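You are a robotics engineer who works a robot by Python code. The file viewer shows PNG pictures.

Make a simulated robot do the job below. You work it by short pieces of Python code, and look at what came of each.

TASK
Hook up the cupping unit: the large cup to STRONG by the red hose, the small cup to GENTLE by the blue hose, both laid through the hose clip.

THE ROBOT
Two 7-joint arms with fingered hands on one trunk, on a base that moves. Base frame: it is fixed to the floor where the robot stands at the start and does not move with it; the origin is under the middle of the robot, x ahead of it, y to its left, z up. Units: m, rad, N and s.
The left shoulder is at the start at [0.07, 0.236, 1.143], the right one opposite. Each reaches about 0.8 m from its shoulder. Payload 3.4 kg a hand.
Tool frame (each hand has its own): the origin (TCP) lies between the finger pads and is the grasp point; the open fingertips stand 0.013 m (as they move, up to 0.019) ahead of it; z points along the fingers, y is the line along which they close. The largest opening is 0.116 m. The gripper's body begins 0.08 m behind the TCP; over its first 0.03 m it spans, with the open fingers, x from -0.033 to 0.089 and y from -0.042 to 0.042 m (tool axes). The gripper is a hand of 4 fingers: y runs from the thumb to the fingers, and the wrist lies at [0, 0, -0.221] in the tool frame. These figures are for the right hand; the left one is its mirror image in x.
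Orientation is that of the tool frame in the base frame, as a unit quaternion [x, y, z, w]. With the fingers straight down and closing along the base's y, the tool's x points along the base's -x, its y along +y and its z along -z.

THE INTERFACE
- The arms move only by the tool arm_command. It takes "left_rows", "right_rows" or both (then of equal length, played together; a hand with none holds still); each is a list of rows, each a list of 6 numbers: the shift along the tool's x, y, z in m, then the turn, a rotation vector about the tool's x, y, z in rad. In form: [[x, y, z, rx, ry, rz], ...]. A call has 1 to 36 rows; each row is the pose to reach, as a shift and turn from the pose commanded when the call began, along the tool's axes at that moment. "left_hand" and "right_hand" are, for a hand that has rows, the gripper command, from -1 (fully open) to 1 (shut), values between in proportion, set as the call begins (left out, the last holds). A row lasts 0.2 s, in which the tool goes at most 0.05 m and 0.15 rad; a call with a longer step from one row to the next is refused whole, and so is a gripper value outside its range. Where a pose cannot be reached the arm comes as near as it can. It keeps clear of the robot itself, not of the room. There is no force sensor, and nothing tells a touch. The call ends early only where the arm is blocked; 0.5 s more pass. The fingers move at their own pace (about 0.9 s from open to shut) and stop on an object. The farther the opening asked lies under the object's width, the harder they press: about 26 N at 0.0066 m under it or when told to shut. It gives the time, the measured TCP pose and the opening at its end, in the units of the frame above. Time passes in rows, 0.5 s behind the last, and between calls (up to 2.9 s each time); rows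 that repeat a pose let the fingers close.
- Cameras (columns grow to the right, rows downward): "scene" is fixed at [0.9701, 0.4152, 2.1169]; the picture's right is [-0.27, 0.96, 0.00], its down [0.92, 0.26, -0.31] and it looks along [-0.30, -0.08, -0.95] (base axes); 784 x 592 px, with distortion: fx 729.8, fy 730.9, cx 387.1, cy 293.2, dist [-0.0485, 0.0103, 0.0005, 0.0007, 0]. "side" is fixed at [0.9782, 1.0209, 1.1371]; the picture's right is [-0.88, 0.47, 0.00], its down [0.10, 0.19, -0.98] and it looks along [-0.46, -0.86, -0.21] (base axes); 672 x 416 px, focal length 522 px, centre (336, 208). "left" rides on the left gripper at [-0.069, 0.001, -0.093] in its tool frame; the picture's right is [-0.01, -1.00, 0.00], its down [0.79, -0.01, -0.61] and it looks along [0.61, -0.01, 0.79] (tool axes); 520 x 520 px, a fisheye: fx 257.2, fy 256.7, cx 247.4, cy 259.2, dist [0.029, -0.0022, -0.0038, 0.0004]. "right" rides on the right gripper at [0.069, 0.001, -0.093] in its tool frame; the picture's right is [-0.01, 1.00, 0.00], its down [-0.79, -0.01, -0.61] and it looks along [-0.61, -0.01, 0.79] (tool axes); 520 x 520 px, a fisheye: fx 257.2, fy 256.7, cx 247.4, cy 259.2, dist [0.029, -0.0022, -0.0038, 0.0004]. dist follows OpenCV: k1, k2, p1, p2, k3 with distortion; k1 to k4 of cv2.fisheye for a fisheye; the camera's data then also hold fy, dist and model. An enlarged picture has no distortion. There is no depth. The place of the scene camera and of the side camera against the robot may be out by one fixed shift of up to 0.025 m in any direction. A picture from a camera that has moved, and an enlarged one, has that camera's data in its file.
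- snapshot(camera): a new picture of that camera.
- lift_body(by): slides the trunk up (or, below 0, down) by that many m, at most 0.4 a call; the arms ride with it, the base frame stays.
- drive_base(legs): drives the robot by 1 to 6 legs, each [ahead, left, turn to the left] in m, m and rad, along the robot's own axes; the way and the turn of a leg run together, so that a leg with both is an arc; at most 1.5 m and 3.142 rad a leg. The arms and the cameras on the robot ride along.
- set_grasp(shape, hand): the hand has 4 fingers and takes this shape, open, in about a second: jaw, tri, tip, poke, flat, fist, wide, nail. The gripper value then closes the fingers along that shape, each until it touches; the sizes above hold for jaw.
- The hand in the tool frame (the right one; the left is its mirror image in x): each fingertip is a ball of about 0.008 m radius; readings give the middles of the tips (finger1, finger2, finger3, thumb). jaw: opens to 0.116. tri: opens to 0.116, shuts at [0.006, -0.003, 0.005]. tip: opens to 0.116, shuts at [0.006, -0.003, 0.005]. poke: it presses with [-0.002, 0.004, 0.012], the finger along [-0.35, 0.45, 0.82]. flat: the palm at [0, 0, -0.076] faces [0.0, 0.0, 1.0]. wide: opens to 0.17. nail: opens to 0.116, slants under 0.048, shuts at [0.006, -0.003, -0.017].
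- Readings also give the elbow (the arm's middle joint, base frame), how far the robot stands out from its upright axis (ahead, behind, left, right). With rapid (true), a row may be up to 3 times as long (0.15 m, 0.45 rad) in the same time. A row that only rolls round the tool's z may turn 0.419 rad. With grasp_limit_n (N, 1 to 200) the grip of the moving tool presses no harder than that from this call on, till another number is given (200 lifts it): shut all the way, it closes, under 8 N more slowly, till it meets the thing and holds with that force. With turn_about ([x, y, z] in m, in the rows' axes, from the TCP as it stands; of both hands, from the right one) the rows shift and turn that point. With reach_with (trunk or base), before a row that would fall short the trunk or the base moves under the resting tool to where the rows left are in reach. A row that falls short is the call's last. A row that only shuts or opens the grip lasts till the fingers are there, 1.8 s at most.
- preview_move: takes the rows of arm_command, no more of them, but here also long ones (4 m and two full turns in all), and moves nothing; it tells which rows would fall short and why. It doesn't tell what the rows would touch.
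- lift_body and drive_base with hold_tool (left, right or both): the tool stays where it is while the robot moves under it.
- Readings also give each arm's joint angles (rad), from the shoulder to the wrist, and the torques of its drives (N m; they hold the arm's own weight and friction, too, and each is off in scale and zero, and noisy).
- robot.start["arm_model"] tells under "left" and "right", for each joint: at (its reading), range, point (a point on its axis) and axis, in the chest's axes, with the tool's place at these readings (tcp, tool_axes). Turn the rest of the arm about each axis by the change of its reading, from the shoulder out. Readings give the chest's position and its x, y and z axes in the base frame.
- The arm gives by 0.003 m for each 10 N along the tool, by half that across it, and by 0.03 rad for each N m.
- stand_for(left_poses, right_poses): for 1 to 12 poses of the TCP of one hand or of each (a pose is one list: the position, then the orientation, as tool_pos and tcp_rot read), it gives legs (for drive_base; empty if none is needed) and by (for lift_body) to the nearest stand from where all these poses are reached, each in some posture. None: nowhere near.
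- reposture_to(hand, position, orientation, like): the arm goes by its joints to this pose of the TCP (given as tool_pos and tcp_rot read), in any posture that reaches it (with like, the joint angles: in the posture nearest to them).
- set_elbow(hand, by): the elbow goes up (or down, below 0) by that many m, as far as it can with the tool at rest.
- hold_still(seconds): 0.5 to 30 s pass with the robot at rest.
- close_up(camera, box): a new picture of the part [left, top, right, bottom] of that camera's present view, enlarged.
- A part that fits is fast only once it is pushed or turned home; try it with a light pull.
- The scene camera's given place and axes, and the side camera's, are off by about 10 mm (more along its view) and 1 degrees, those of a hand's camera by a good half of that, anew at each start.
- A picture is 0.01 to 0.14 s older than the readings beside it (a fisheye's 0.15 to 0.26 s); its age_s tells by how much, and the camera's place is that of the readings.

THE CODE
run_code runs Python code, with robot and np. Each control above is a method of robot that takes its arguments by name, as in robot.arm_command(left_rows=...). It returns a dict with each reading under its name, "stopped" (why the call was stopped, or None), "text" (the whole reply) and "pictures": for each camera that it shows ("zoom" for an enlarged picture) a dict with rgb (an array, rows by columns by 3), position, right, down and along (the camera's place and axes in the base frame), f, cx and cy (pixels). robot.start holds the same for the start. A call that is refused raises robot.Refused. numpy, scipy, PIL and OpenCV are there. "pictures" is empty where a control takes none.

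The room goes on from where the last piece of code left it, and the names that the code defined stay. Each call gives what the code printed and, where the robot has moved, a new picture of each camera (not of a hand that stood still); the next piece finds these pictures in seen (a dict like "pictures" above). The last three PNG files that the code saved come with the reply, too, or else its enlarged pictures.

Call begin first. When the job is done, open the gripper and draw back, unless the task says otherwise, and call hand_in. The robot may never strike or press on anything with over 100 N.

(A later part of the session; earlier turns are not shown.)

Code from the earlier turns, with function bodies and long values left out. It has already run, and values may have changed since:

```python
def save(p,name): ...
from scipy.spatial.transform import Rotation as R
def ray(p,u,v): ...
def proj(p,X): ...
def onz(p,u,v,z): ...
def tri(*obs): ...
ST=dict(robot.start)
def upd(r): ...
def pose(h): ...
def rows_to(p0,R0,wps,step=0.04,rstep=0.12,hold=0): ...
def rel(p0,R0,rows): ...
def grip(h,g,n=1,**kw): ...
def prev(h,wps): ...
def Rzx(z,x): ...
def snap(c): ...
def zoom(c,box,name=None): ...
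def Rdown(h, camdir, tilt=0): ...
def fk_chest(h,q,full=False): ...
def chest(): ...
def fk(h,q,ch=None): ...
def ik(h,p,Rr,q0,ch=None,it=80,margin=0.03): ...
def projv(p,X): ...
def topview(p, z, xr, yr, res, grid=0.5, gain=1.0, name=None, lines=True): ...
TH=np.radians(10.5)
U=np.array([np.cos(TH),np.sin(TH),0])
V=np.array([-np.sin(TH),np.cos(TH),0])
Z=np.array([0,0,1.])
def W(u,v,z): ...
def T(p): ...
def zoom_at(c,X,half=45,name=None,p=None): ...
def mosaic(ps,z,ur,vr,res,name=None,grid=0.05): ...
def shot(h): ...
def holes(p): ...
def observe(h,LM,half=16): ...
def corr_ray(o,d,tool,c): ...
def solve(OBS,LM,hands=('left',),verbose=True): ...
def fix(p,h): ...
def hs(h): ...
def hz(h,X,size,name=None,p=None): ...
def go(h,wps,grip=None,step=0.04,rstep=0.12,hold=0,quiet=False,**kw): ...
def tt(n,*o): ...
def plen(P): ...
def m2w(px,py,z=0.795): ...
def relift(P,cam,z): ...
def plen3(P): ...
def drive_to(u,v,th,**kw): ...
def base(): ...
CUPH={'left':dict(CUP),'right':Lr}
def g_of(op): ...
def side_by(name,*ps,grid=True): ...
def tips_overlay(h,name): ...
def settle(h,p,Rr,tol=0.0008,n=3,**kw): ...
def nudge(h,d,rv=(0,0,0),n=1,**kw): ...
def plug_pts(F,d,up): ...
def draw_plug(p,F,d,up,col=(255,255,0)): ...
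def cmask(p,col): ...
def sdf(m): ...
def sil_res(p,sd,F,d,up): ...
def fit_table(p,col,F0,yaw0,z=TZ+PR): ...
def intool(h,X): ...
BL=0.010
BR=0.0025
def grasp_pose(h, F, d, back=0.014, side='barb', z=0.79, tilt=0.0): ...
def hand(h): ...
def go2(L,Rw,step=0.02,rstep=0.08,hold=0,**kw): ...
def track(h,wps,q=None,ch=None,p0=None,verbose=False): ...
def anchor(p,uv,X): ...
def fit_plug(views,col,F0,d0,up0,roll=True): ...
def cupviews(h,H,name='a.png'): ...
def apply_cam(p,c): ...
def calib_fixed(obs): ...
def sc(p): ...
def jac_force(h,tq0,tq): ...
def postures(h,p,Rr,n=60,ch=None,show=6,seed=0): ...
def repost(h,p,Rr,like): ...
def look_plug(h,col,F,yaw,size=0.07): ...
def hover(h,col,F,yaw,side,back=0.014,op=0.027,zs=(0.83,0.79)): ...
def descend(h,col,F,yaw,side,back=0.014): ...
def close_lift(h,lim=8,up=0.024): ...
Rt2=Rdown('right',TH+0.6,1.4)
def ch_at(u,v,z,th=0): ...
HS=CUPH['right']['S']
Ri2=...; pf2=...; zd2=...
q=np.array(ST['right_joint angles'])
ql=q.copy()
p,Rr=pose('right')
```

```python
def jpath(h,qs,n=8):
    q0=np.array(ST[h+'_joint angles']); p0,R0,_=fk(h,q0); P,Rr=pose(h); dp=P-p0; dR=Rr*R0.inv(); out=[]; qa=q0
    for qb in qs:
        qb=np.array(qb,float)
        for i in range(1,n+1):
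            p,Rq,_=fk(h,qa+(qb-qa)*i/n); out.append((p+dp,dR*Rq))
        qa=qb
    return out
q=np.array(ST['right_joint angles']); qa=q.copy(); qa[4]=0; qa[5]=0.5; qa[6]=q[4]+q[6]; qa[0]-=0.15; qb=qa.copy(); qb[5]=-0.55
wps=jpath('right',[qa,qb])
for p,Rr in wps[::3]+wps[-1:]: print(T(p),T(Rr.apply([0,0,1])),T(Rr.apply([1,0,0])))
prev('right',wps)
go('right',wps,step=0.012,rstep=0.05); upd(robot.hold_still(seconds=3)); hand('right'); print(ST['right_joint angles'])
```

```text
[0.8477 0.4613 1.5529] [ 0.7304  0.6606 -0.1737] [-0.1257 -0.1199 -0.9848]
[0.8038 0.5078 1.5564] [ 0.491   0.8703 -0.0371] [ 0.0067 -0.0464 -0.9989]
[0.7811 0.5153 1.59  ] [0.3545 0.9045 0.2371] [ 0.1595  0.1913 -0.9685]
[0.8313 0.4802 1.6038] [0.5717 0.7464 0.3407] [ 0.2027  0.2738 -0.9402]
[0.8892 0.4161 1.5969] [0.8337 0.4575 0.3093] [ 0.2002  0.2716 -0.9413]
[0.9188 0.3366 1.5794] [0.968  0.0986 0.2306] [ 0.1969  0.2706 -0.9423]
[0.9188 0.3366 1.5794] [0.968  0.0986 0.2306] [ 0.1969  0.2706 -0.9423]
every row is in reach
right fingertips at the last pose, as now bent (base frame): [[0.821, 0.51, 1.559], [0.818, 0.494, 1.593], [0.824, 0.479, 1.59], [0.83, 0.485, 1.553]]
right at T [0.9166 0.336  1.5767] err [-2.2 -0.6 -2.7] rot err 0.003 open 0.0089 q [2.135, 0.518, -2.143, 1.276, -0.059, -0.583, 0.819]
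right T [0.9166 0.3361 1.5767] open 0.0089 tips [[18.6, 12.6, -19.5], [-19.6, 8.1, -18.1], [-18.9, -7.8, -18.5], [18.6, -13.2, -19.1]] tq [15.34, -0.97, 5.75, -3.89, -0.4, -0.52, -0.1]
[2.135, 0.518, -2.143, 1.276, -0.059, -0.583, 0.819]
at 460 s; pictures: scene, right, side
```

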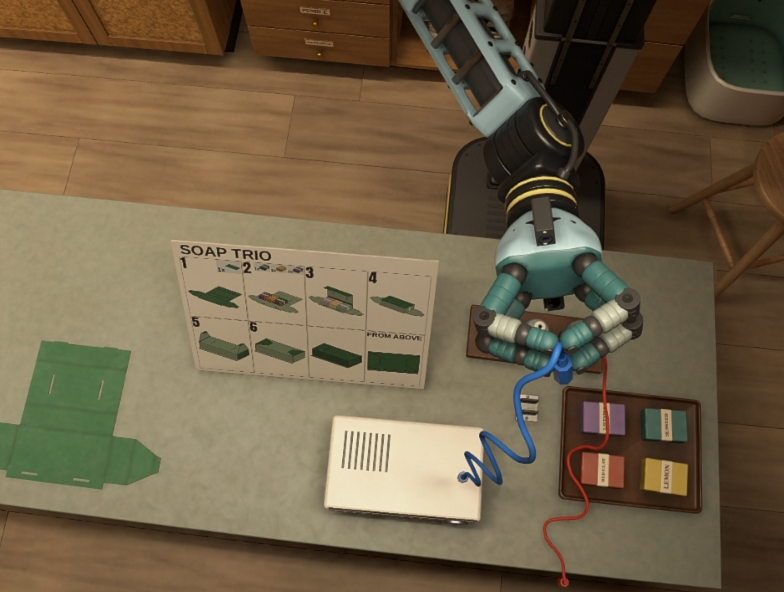

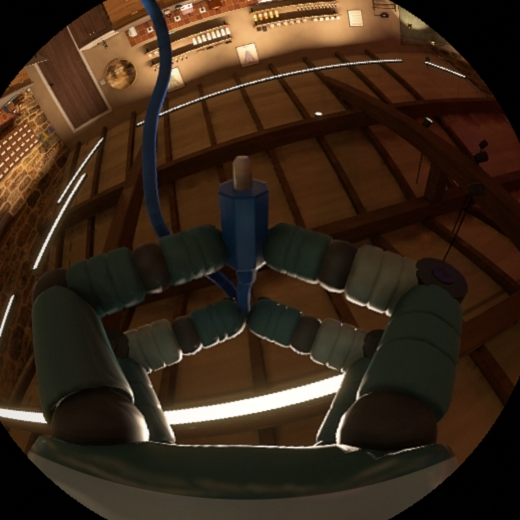

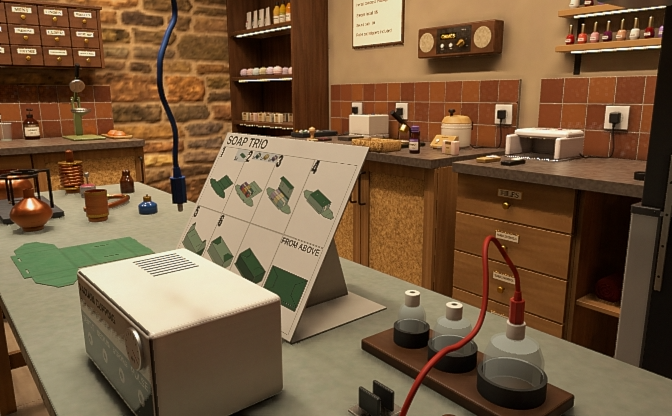

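```python
Ri2=Rdown('right',TH+0.2,np.pi/2); zd2=Ri2.apply([0,0,1]); pf2=HS+zd2*0.0175+Z*0.037
go('right',[(W(0.91,0.455,1.56),Ri2),(W(0.92,0.46,1.42),Ri2)],step=0.012,rstep=0.05); upd(robot.hold_still(seconds=3))
upd(robot.lift_body(by=-0.06)); hand('right')
zoom('scene',[440,380,680,580],'a.png');
```

```text
right at T [0.9211 0.4601 1.4199] err [ 1.1  0.1 -0.1] rot err 0.008 open 0.0089 q [1.876, 0.304, -2.061, 1.222, 0.068, -0.632, 0.433]
right T [0.9204 0.4583 1.3608] open 0.0089 tips [[18.6, 12.6, -19.5], [-19.6, 8.1, -18.1], [-18.9, -7.8, -18.5], [18.6, -13.2, -19.1]] tq [15.75, -0.23, 5.68, -3.56, -0.52, -0.45, -0.09]
at 471 s; pictures: scene, right, left, side, a.png
```

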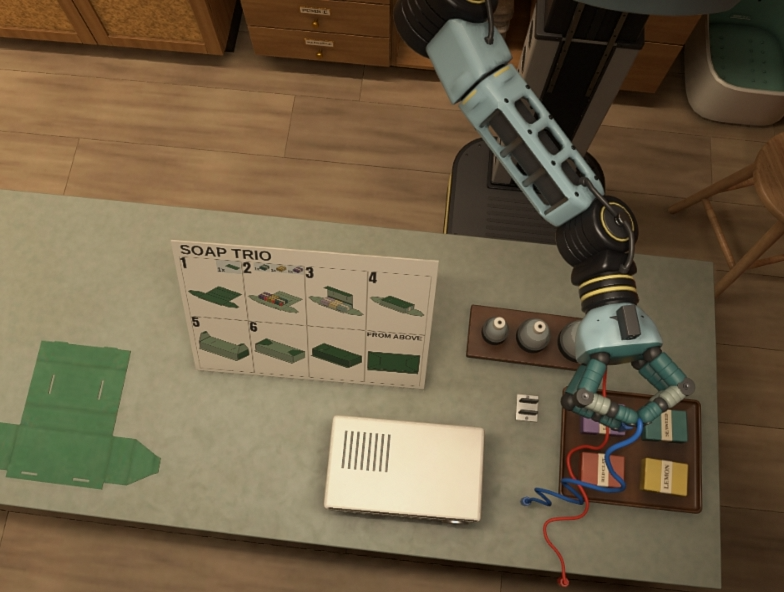

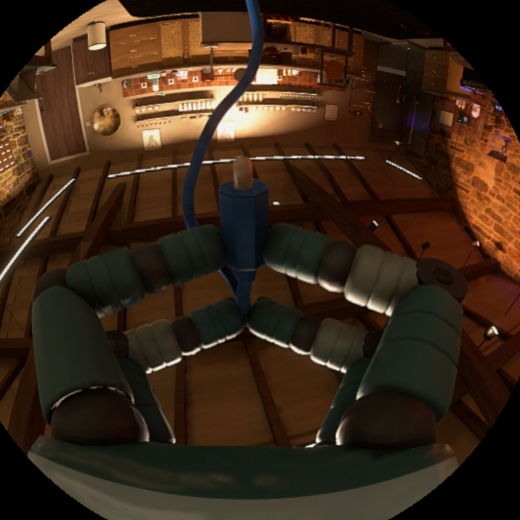

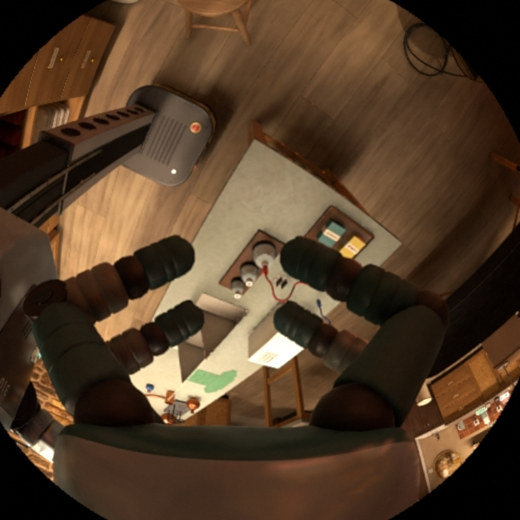

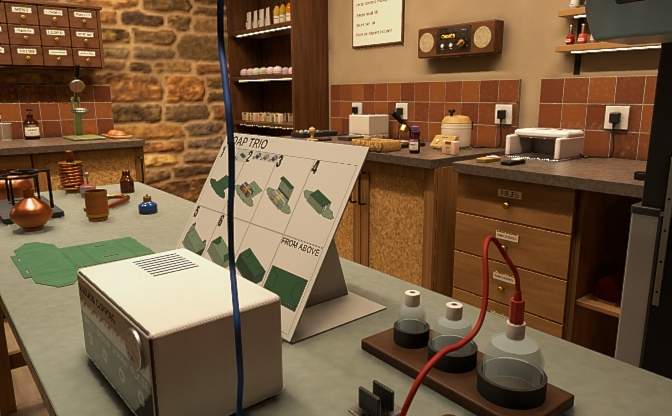

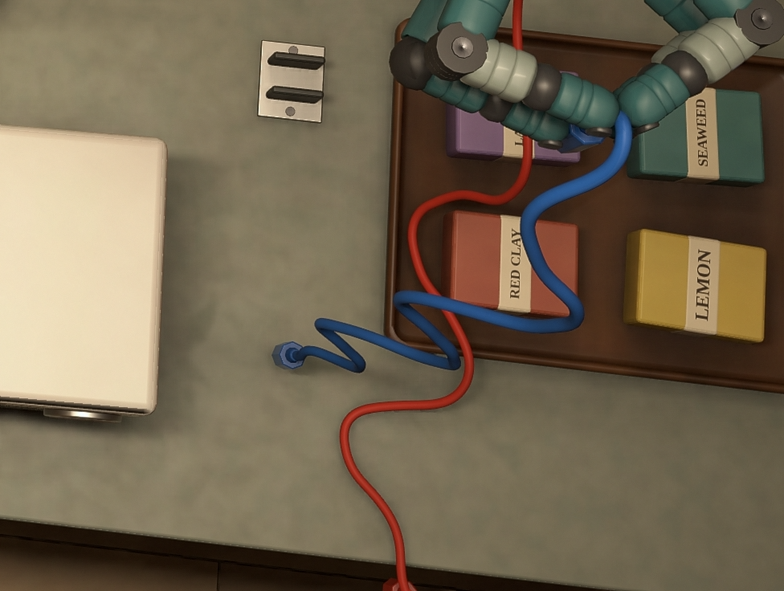

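```python
go('right',[(W(0.915,0.455,1.33),Ri2),(W(0.86,0.445,1.27),Ri2)],step=0.008)
a=zoom('scene',[440,380,680,580])
upd(robot.lift_body(by=-0.05)); go('right',[(W(0.78,0.43,1.20),Ri2)],step=0.01)
upd(robot.lift_body(by=-0.06)); go('right',[(W(0.71,0.40,1.13),Ri2)],step=0.01); base()
side_by('a.png',a,zoom('scene',[440,380,680,580]))
```

```text
right at T [0.8619 0.4467 1.2701] err [1.9 1.7 0.1] rot err 0.004 open 0.0089 q [1.742, 0.454, -2.082, 1.538, -0.201, -0.885, 0.564]
right at T [0.7806 0.4314 1.1979] err [ 0.6  1.4 -2.1] rot err 0.007 open 0.0089 q [1.768, 0.625, -2.142, 1.915, -0.269, -1.098, 0.545]
right at T [0.7102 0.3976 1.127 ] err [ 0.2 -2.4 -3. ] rot err 0.008 open 0.0089 q [1.745, 0.838, -2.189, 2.206, -0.391, -1.211, 0.49]
base T [0.1411 0.5216] heading -0.0103 chest z 1.2488 out [0.562, 0.263, 0.572, 0.496]
at 484 s; pictures: scene, right, left, side, a.png
```

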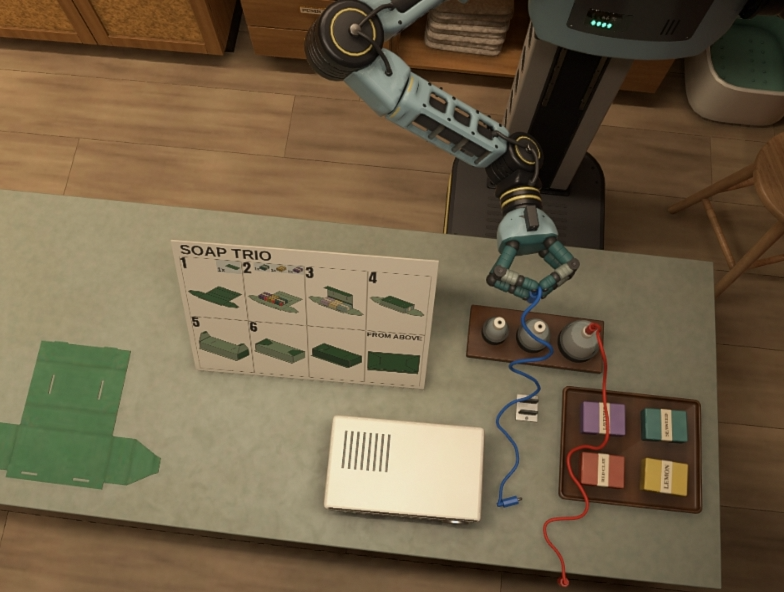

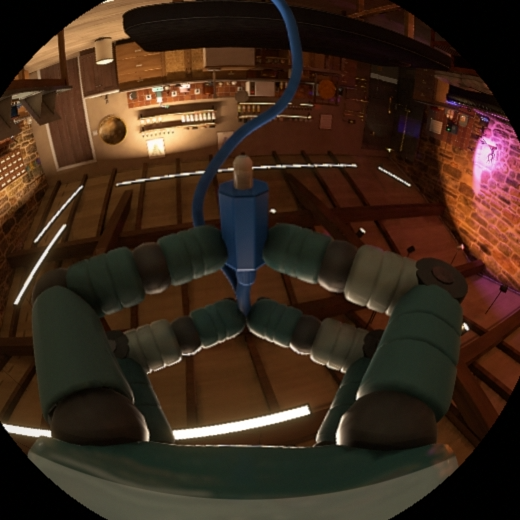

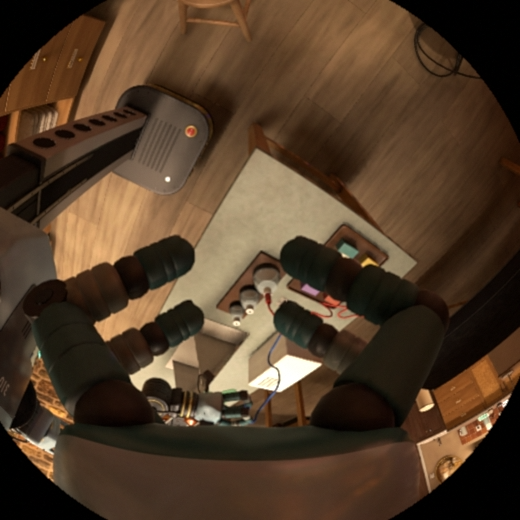

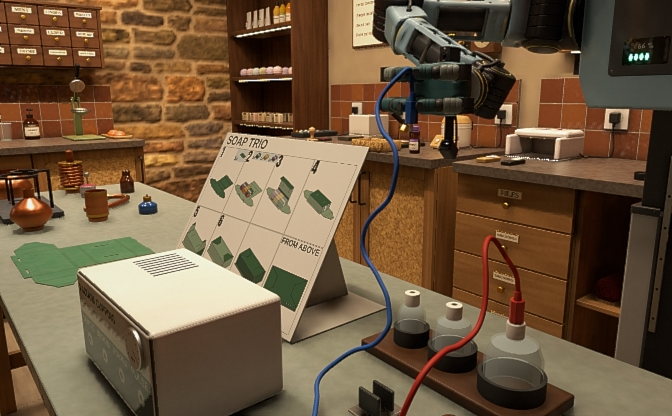

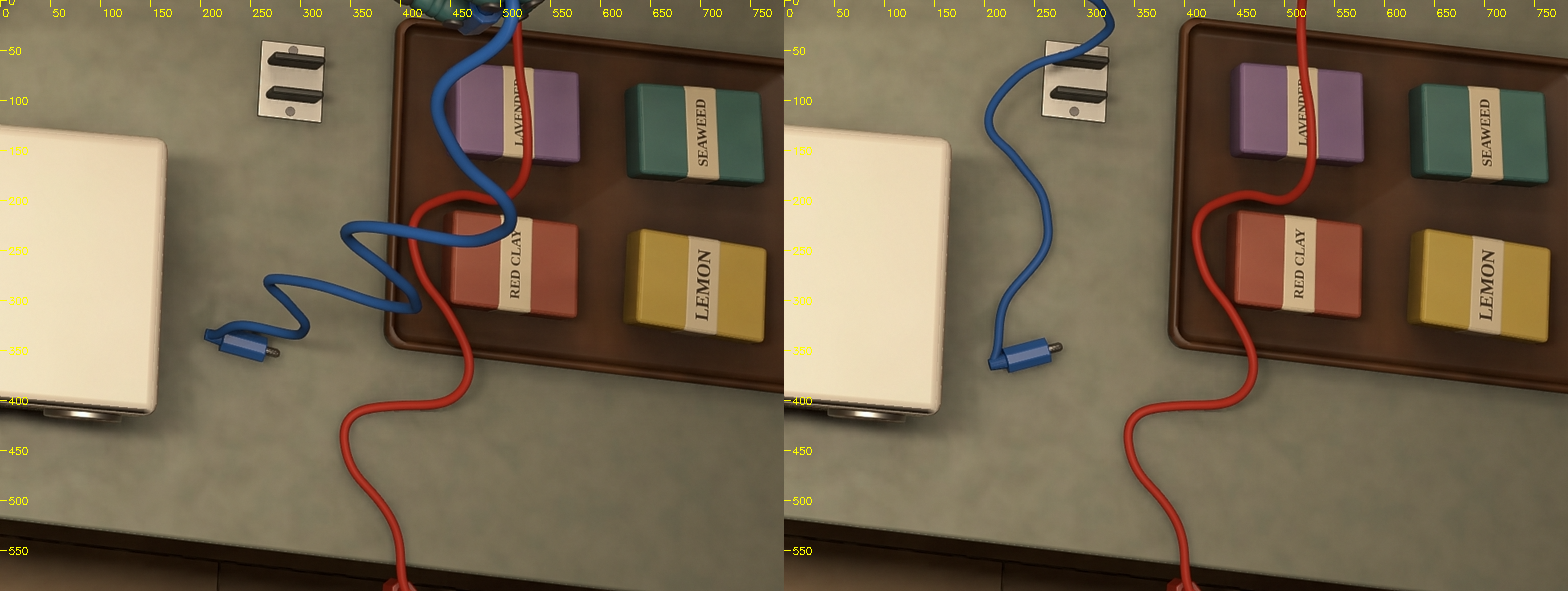

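```python
drive_to(0.10,0.51,0); upd(robot.lift_body(by=-0.10)); upd(robot.lift_body(by=-0.05)); hand('right')
go('right',[(pf2+Z*0.04,Ri2)],step=0.01,hold=3)
v1=hz('right',HS+Z*0.035,0.11); v2=zoom_at('side',HS+Z*0.04,40); v3=zoom_at('scene',HS+Z*0.03,40)
side_by('a.png',v1,v2); side_by('b.png',v3)
```

```text
base T [0.1032 0.5054] heading 0.0017 chest z 1.2497 out [0.563, 0.263, 0.572, 0.496]
right T [0.6708 0.3907 0.9763] open 0.0089 tips [[18.6, 12.6, -19.5], [-19.6, 8.1, -18.1], [-18.9, -7.8, -18.5], [18.6, -13.2, -19.1]] tq [10.82, -0.81, 6.11, -0.27, -0.62, -0.51, -0.12]
right at T [0.683  0.3856 0.9465] err [0.2 0.5 1. ] rot err 0.006 open 0.0089 q [1.682, 0.822, -2.175, 2.136, -0.436, -1.203, 0.515]
at 491 s; pictures: scene, right, left, side, a.png, b.png
```

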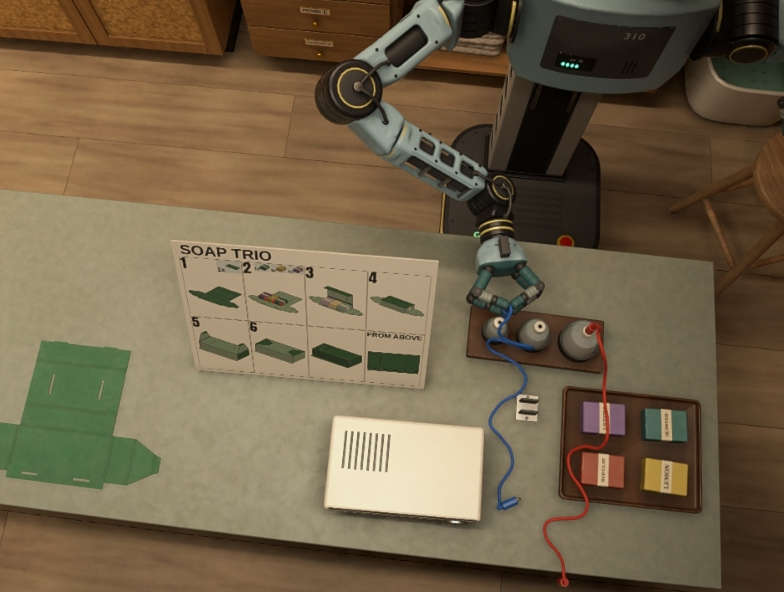

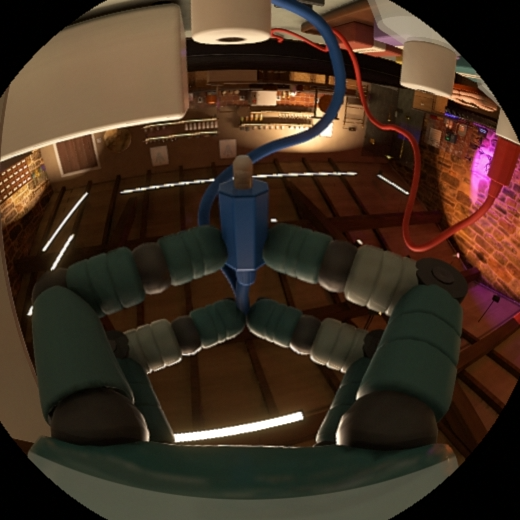

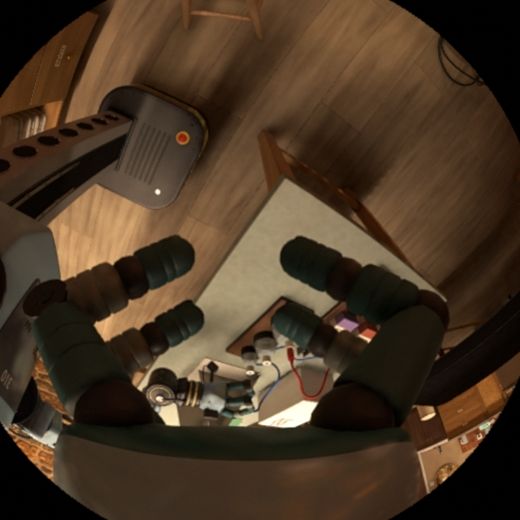

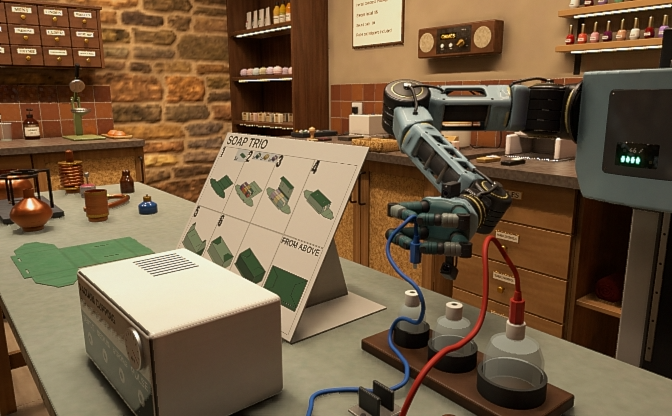

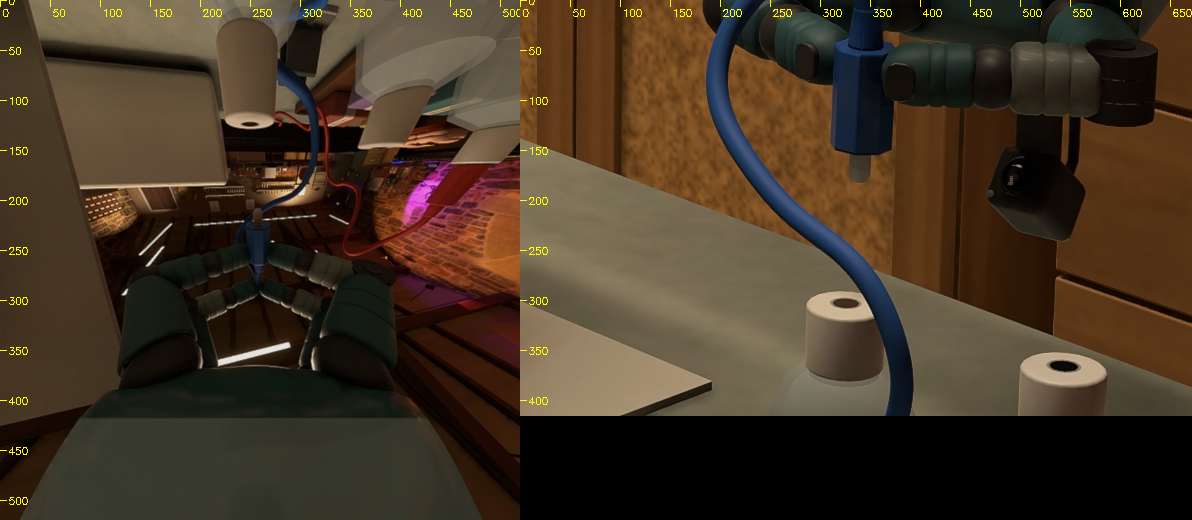

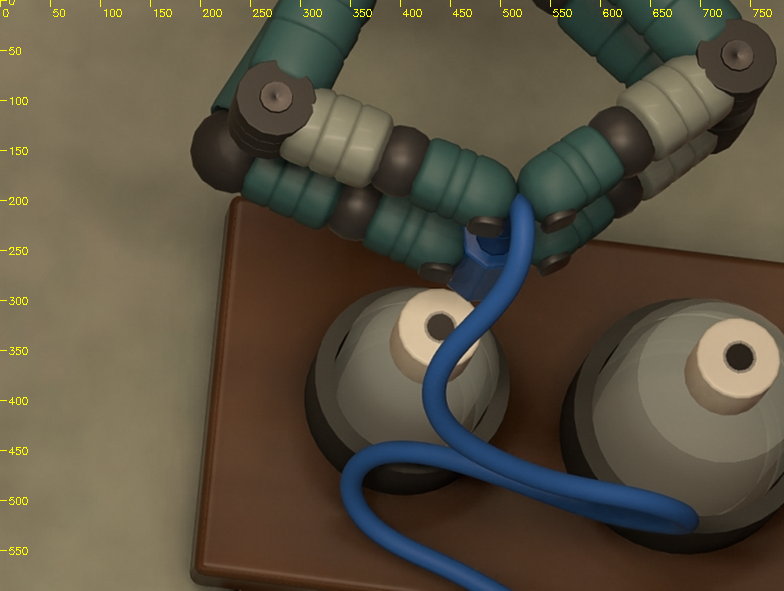

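```python
print('pred',proj(v1,HS))
Hh,e=tri((v1,249,124),(anchor(v2,(325,303),HS),325,303)); print(T(Hh),e)
a1=anchor(v1,(249,124),HS); a2=anchor(v2,(325,303),HS)
tip,e=tri((a1,258,212),(a2,338,174)); print('tip-hole',T(tip)-T(HS),e,intool('right',tip))
F,d,up=fit_plug([a1,a2],'blue',tip+Z*(BL-BR),-Z,pose('right')[1].apply([0,0,1])); print(T(F)-T(HS),T(d))
dlt=HS-tip; dlt[2]+=0.010
nudge('right',dlt,n=6); upd(robot.hold_still(seconds=0.5)); hand('right')
v1,v2=cupviews('right',HS)
```

```text
pred [252.2335 133.555 ]
[0.663  0.3795 0.8667] [0.0006 0.0006]
tip-hole [0.0002 0.0032 0.0354] [0. 0.] [ 0.0425  0.0026 -0.017 ]
[-0.001   0.0019  0.0435] [-0.0227 -0.0556 -0.9982]
right T [0.6826 0.3825 0.921 ] open 0.0089 tips [[18.6, 12.6, -19.5], [-19.6, 8.1, -18.1], [-18.9, -7.8, -18.5], [18.6, -13.2, -19.1]] tq [11.86, 0.05, 5.99, 0.31, -0.61, -0.45, -0.11]
at 493 s; pictures: scene, right, side, a.png
```

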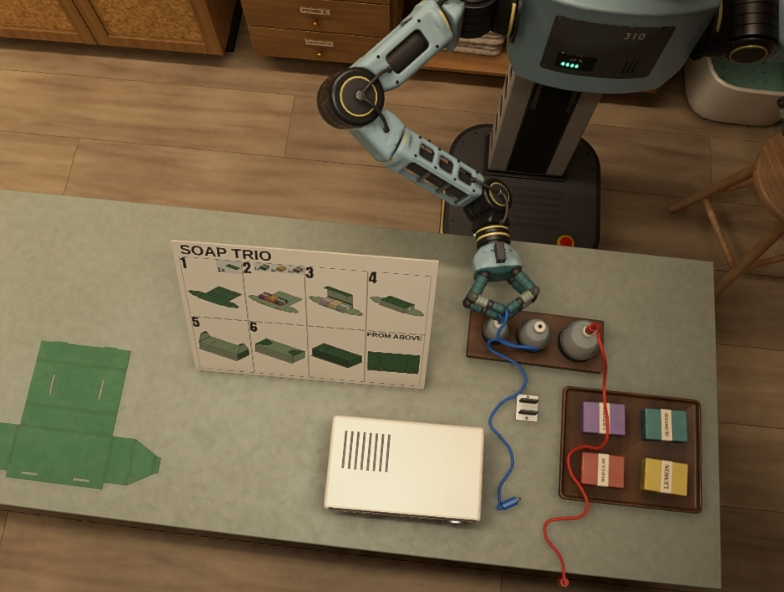

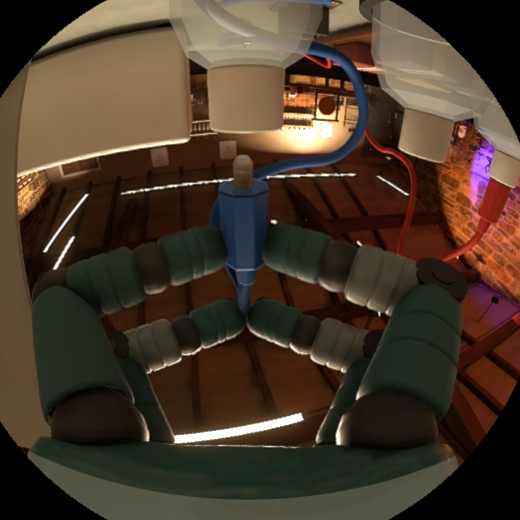

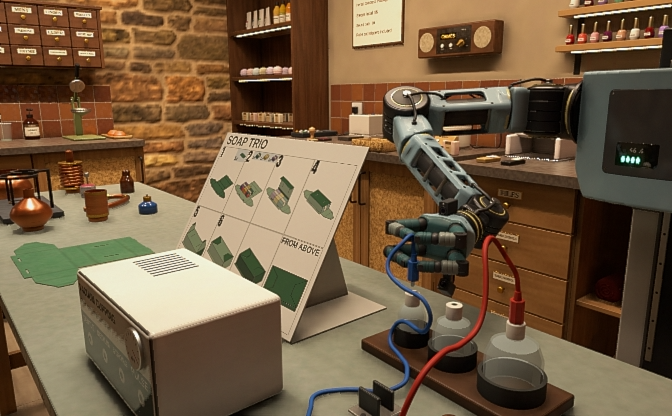

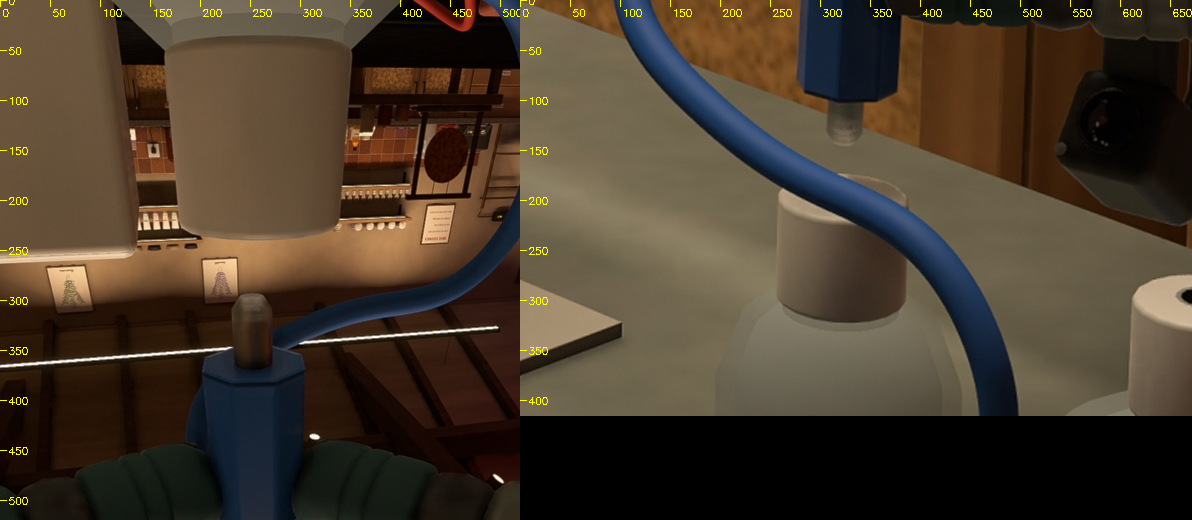

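```python
nudge('right',U*0.0006+V*0.0009-Z*0.006,n=3); hand('right'); v1,v2=cupviews('right',HS,'a.png')
tq0=np.array(ST['right_joint torques'])
nudge('right',-Z*0.004,n=3); hand('right'); print(jac_force('right',tq0,ST['right_joint torques'])); v1,v2=cupviews('right',HS,'b.png')
```

```text
right T [0.6825 0.3847 0.9157] open 0.0089 tips [[18.6, 12.6, -19.5], [-19.6, 8.1, -18.1], [-18.9, -7.8, -18.5], [18.6, -13.2, -19.1]] tq [10.96, -0.45, 5.88, -0.18, -0.68, -0.53, -0.07]
right T [0.6833 0.3841 0.912 ] open 0.008 tips [[19.3, 11.0, -19.8], [-19.6, 8.1, -18.1], [-18.9, -7.8, -18.5], [17.3, -11.5, -19.4]] tq [9.58, 0.39, 4.44, 0.2, -0.27, -0.07, -0.05]
[-1.7603 -0.9727 -2.4477]
at 495 s; pictures: scene, right, side, a.png, b.png
```

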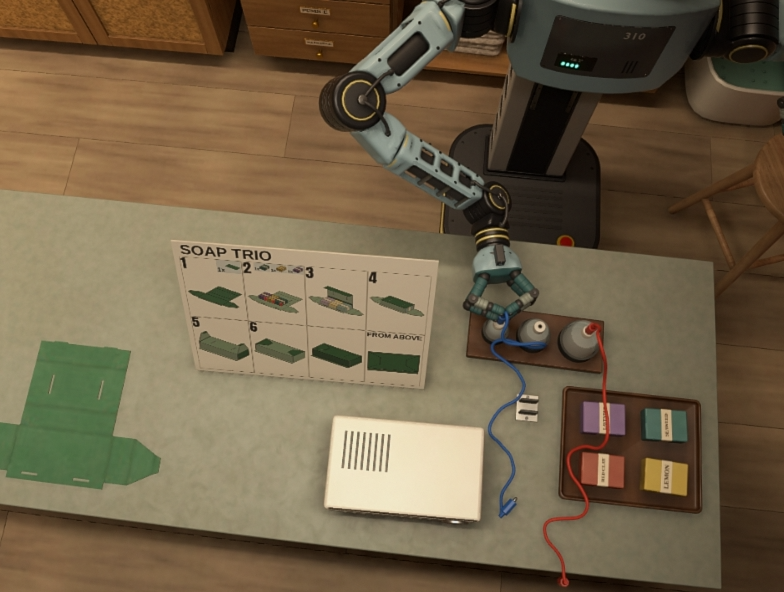

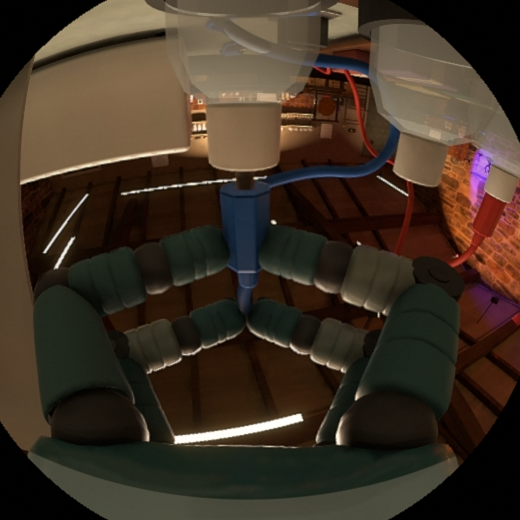

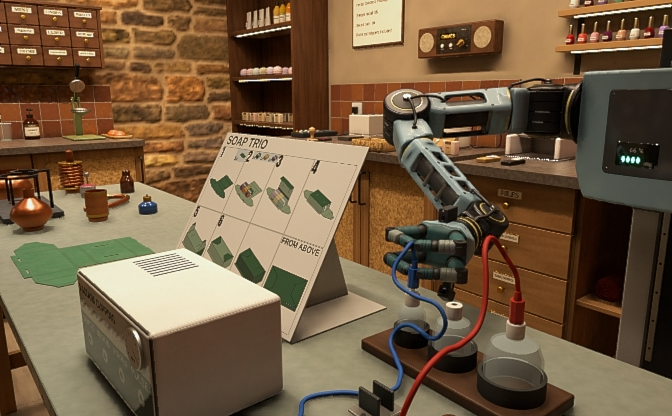

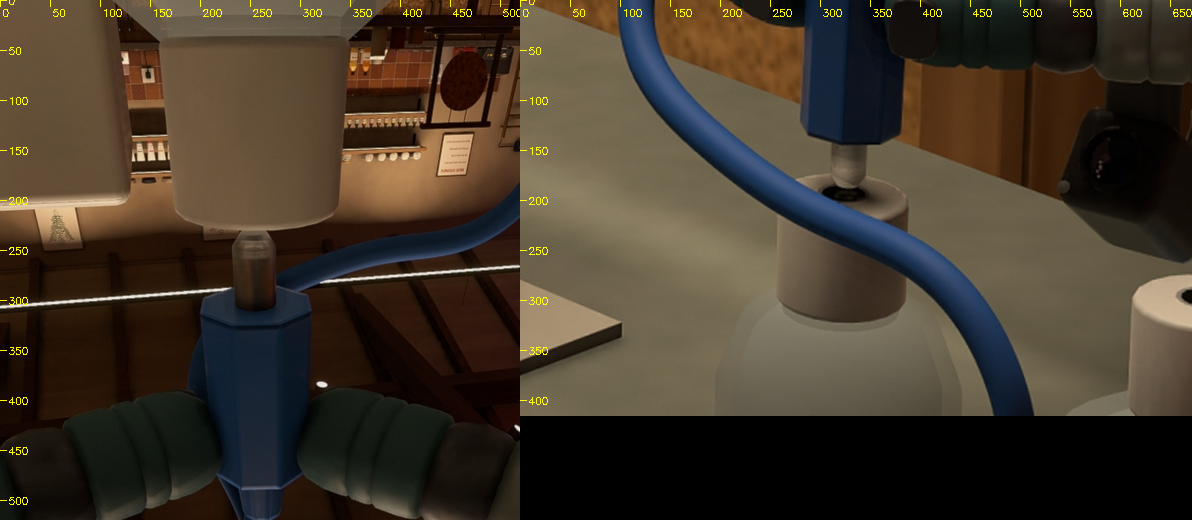

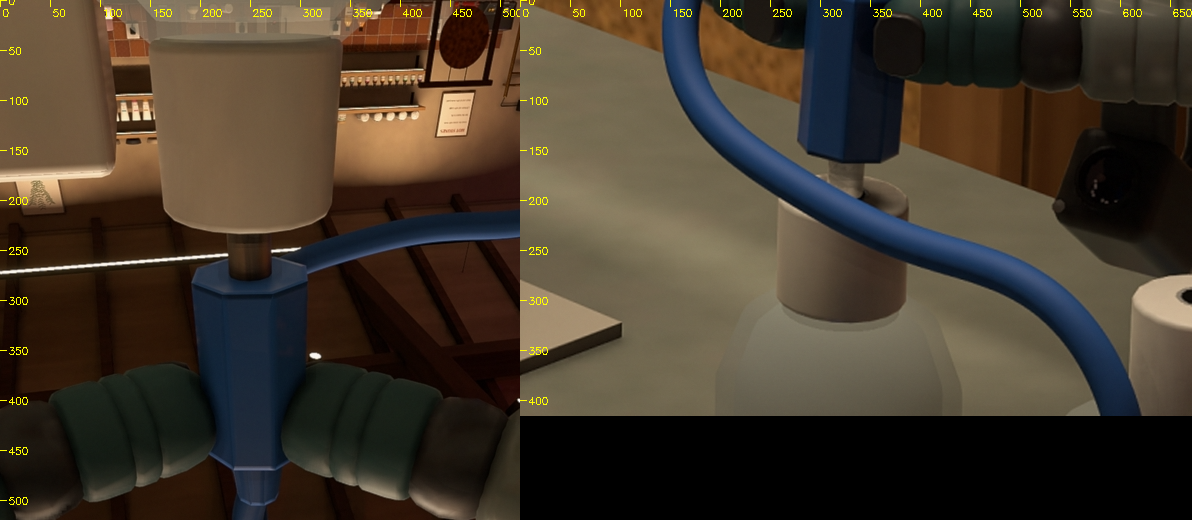

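```python
v3=zoom_at('scene',HS+Z*0.03,20); v2=zoom_at('side',HS+Z*0.03,24); side_by('a.png',v3,v2)
P,Rt=pose('right'); v1=hz('right',P+Rt.apply([0.012,0,-0.017]),0.06); side_by('b.png',v1)
```

```text
at 495 s; pictures: a.png, b.png
```

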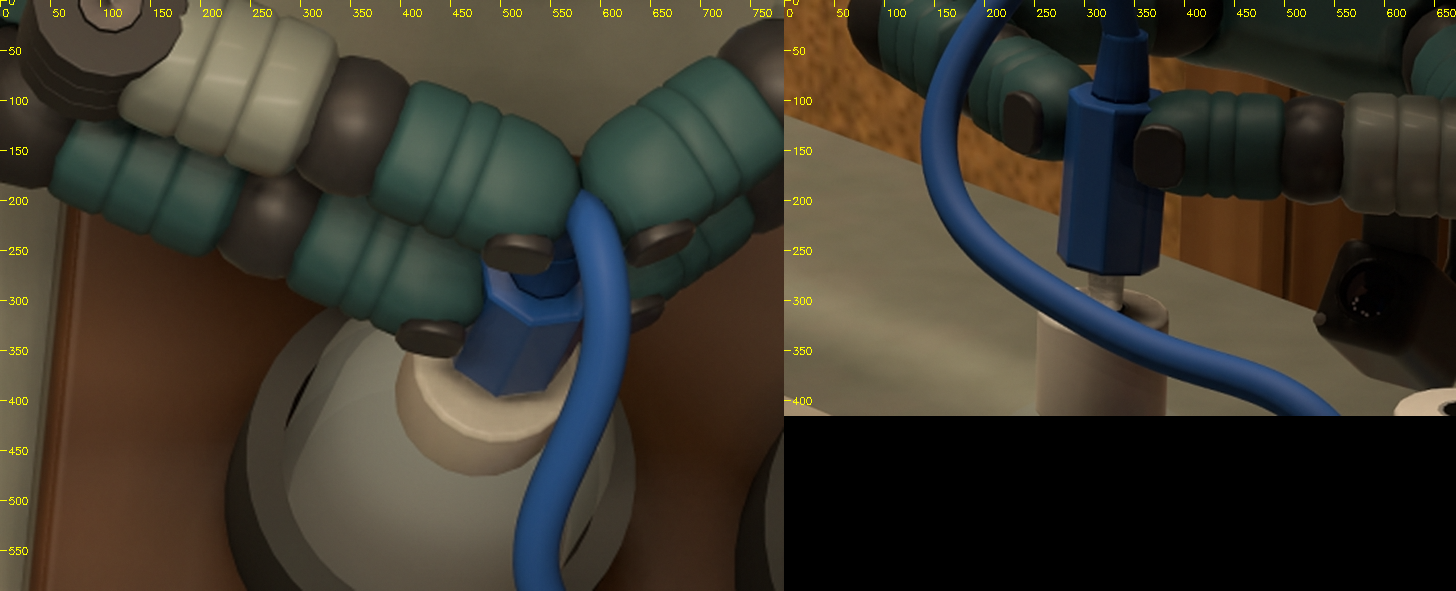

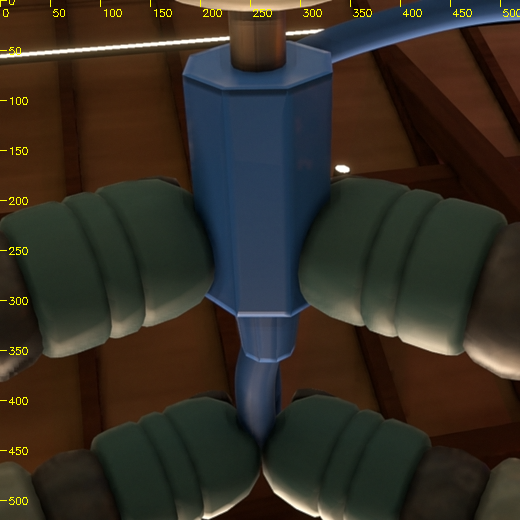

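```python
ims=[]
for i in range(3):
    nudge('right',-Z*0.002+zd2*0.0003,n=2); hand('right'); print(jac_force('right',tq0,ST['right_joint torques']))
    ims.append(zoom_at('side',HS+Z*0.02,24))
    t=np.array(ST['right_fingertips'])
    if t[0,1]-t[3,1]<0.019: break
side_by('a.png',*ims[-2:]); P,Rt=pose('right'); side_by('b.png',hz('right',P+Rt.apply([0.018,0,-0.017]),0.06))
```

```text
right T [0.6843 0.3843 0.9103] open 0.008 tips [[19.3, 11.0, -19.8], [-19.6, 8.1, -18.1], [-18.9, -7.8, -18.5], [17.3, -11.5, -19.4]] tq [8.84, -0.68, 3.92, 0.22, 0.06, 0.08, -0.06]
[-0.6735  0.3142 -4.2225]
right T [0.6832 0.3842 0.9098] open 0.008 tips [[19.3, 11.0, -19.8], [-19.6, 8.1, -18.1], [-18.9, -7.8, -18.5], [17.3, -11.5, -19.4]] tq [8.09, 0.02, 3.19, 0.57, 0.26, 0.2, -0.06]
[-2.7525 -0.883  -5.0884]
right T [0.6841 0.3832 0.9084] open 0.008 tips [[19.3, 11.0, -19.8], [-19.6, 8.1, -18.1], [-18.9, -7.8, -18.5], [17.3, -11.5, -19.4]] tq [7.36, 0.56, 2.4, 0.35, 0.65, 0.29, -0.11]
[-2.6581 -1.7367 -6.6719]
at 497 s; pictures: scene, right, side, a.png, b.png
```

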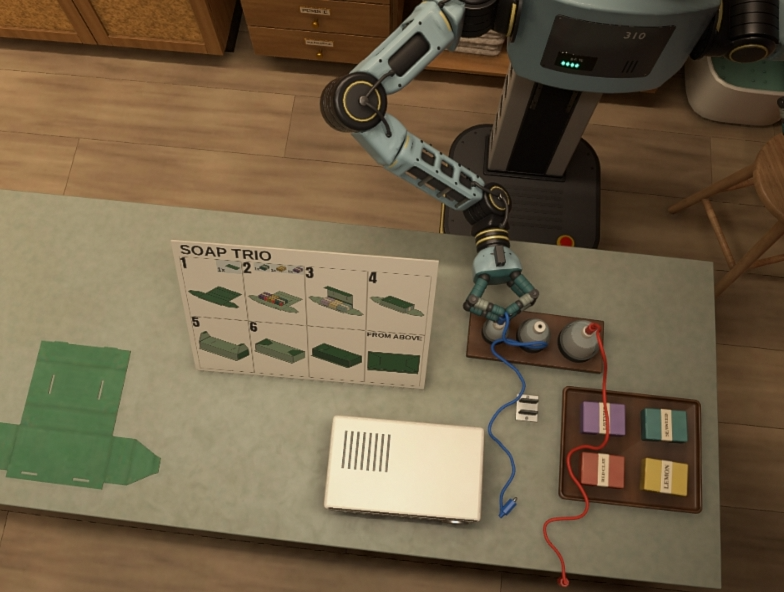

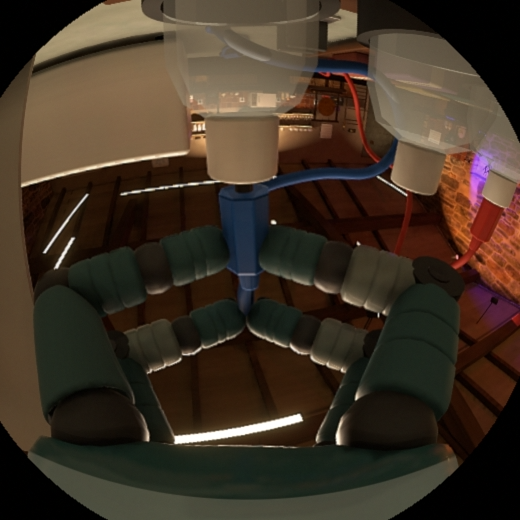

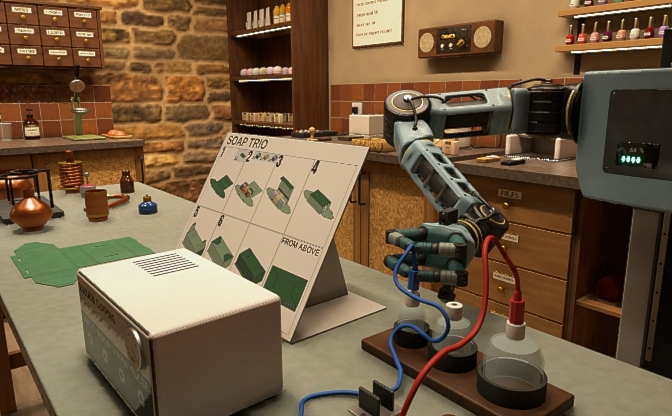

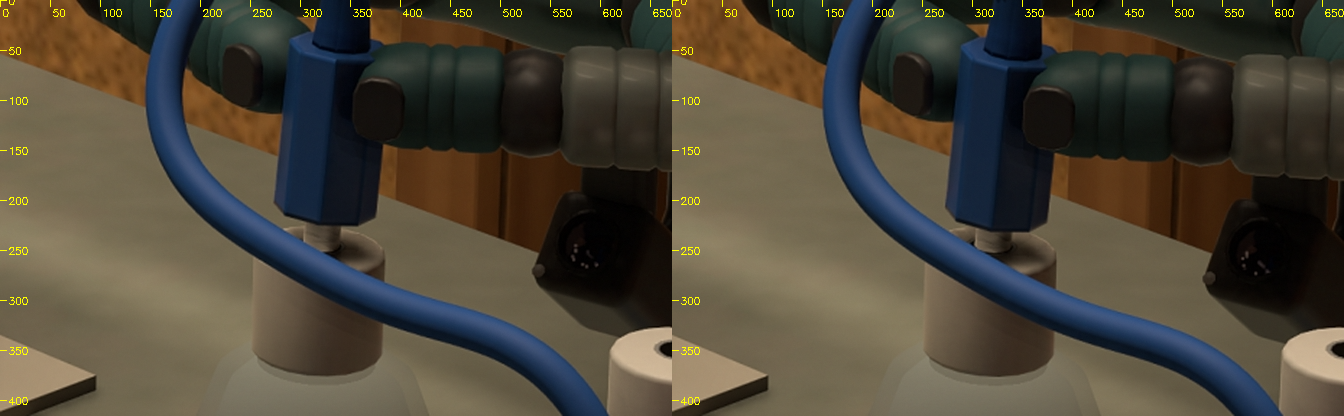

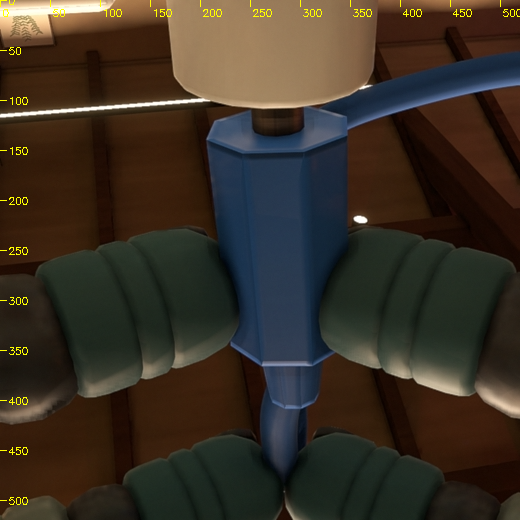

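```python
ims=[]
for i in range(4):
    nudge('right',-Z*0.0025,n=2,grasp_limit_n=11,right_hand=1.0); hand('right'); print(jac_force('right',tq0,ST['right_joint torques']))
    ims.append(zoom_at('side',HS+Z*0.02,24))
    t=np.array(ST['right_fingertips'])
    if t[0,1]-t[3,1]<0.019: break
side_by('a.png',*ims[-2:]); P,Rt=pose('right'); side_by('b.png',hz('right',P+Rt.apply([0.022,0,-0.017]),0.06))
```

```text
right T [0.6838 0.3848 0.9072] open 0.0059 tips [[19.3, 11.7, -18.6], [-18.5, 8.0, -16.9], [-18.7, -7.1, -17.6], [18.0, -11.0, -18.9]] tq [5.35, 0.29, 0.76, -0.06, 1.28, 0.85, -0.06]
[ -0.8152  -0.9516 -11.0335]
right T [0.6848 0.3843 0.9023] open 0.0058 tips [[19.3, 11.7, -18.6], [-18.5, 8.0, -16.9], [-18.7, -7.1, -17.6], [18.0, -11.0, -18.9]] tq [5.77, 0.0, 0.53, 0.62, 1.25, 1.1, -0.09]
[ -1.7921  -0.3279 -10.8271]
right T [0.6844 0.3843 0.9021] open 0.0054 tips [[19.3, 11.7, -18.6], [-18.5, 8.0, -16.9], [-18.7, -7.1, -17.6], [18.0, -11.0, -18.9]] tq [4.68, 0.08, -0.22, 0.62, 1.59, 1.41, -0.08]
[ -1.6958  -0.2552 -12.877 ]
right T [0.6837 0.3829 0.9017] open 0.0054 tips [[19.3, 11.7, -18.6], [-18.5, 8.0, -16.9], [-18.2, -8.8, -17.7], [18.0, -11.0, -18.9]] tq [1.83, -0.36, -2.2, 1.32, 2.07, 1.94, -0.06]
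[ -4.5666  -0.1699 -16.7774]
at 501 s; pictures: scene, right, side, a.png, b.png
```

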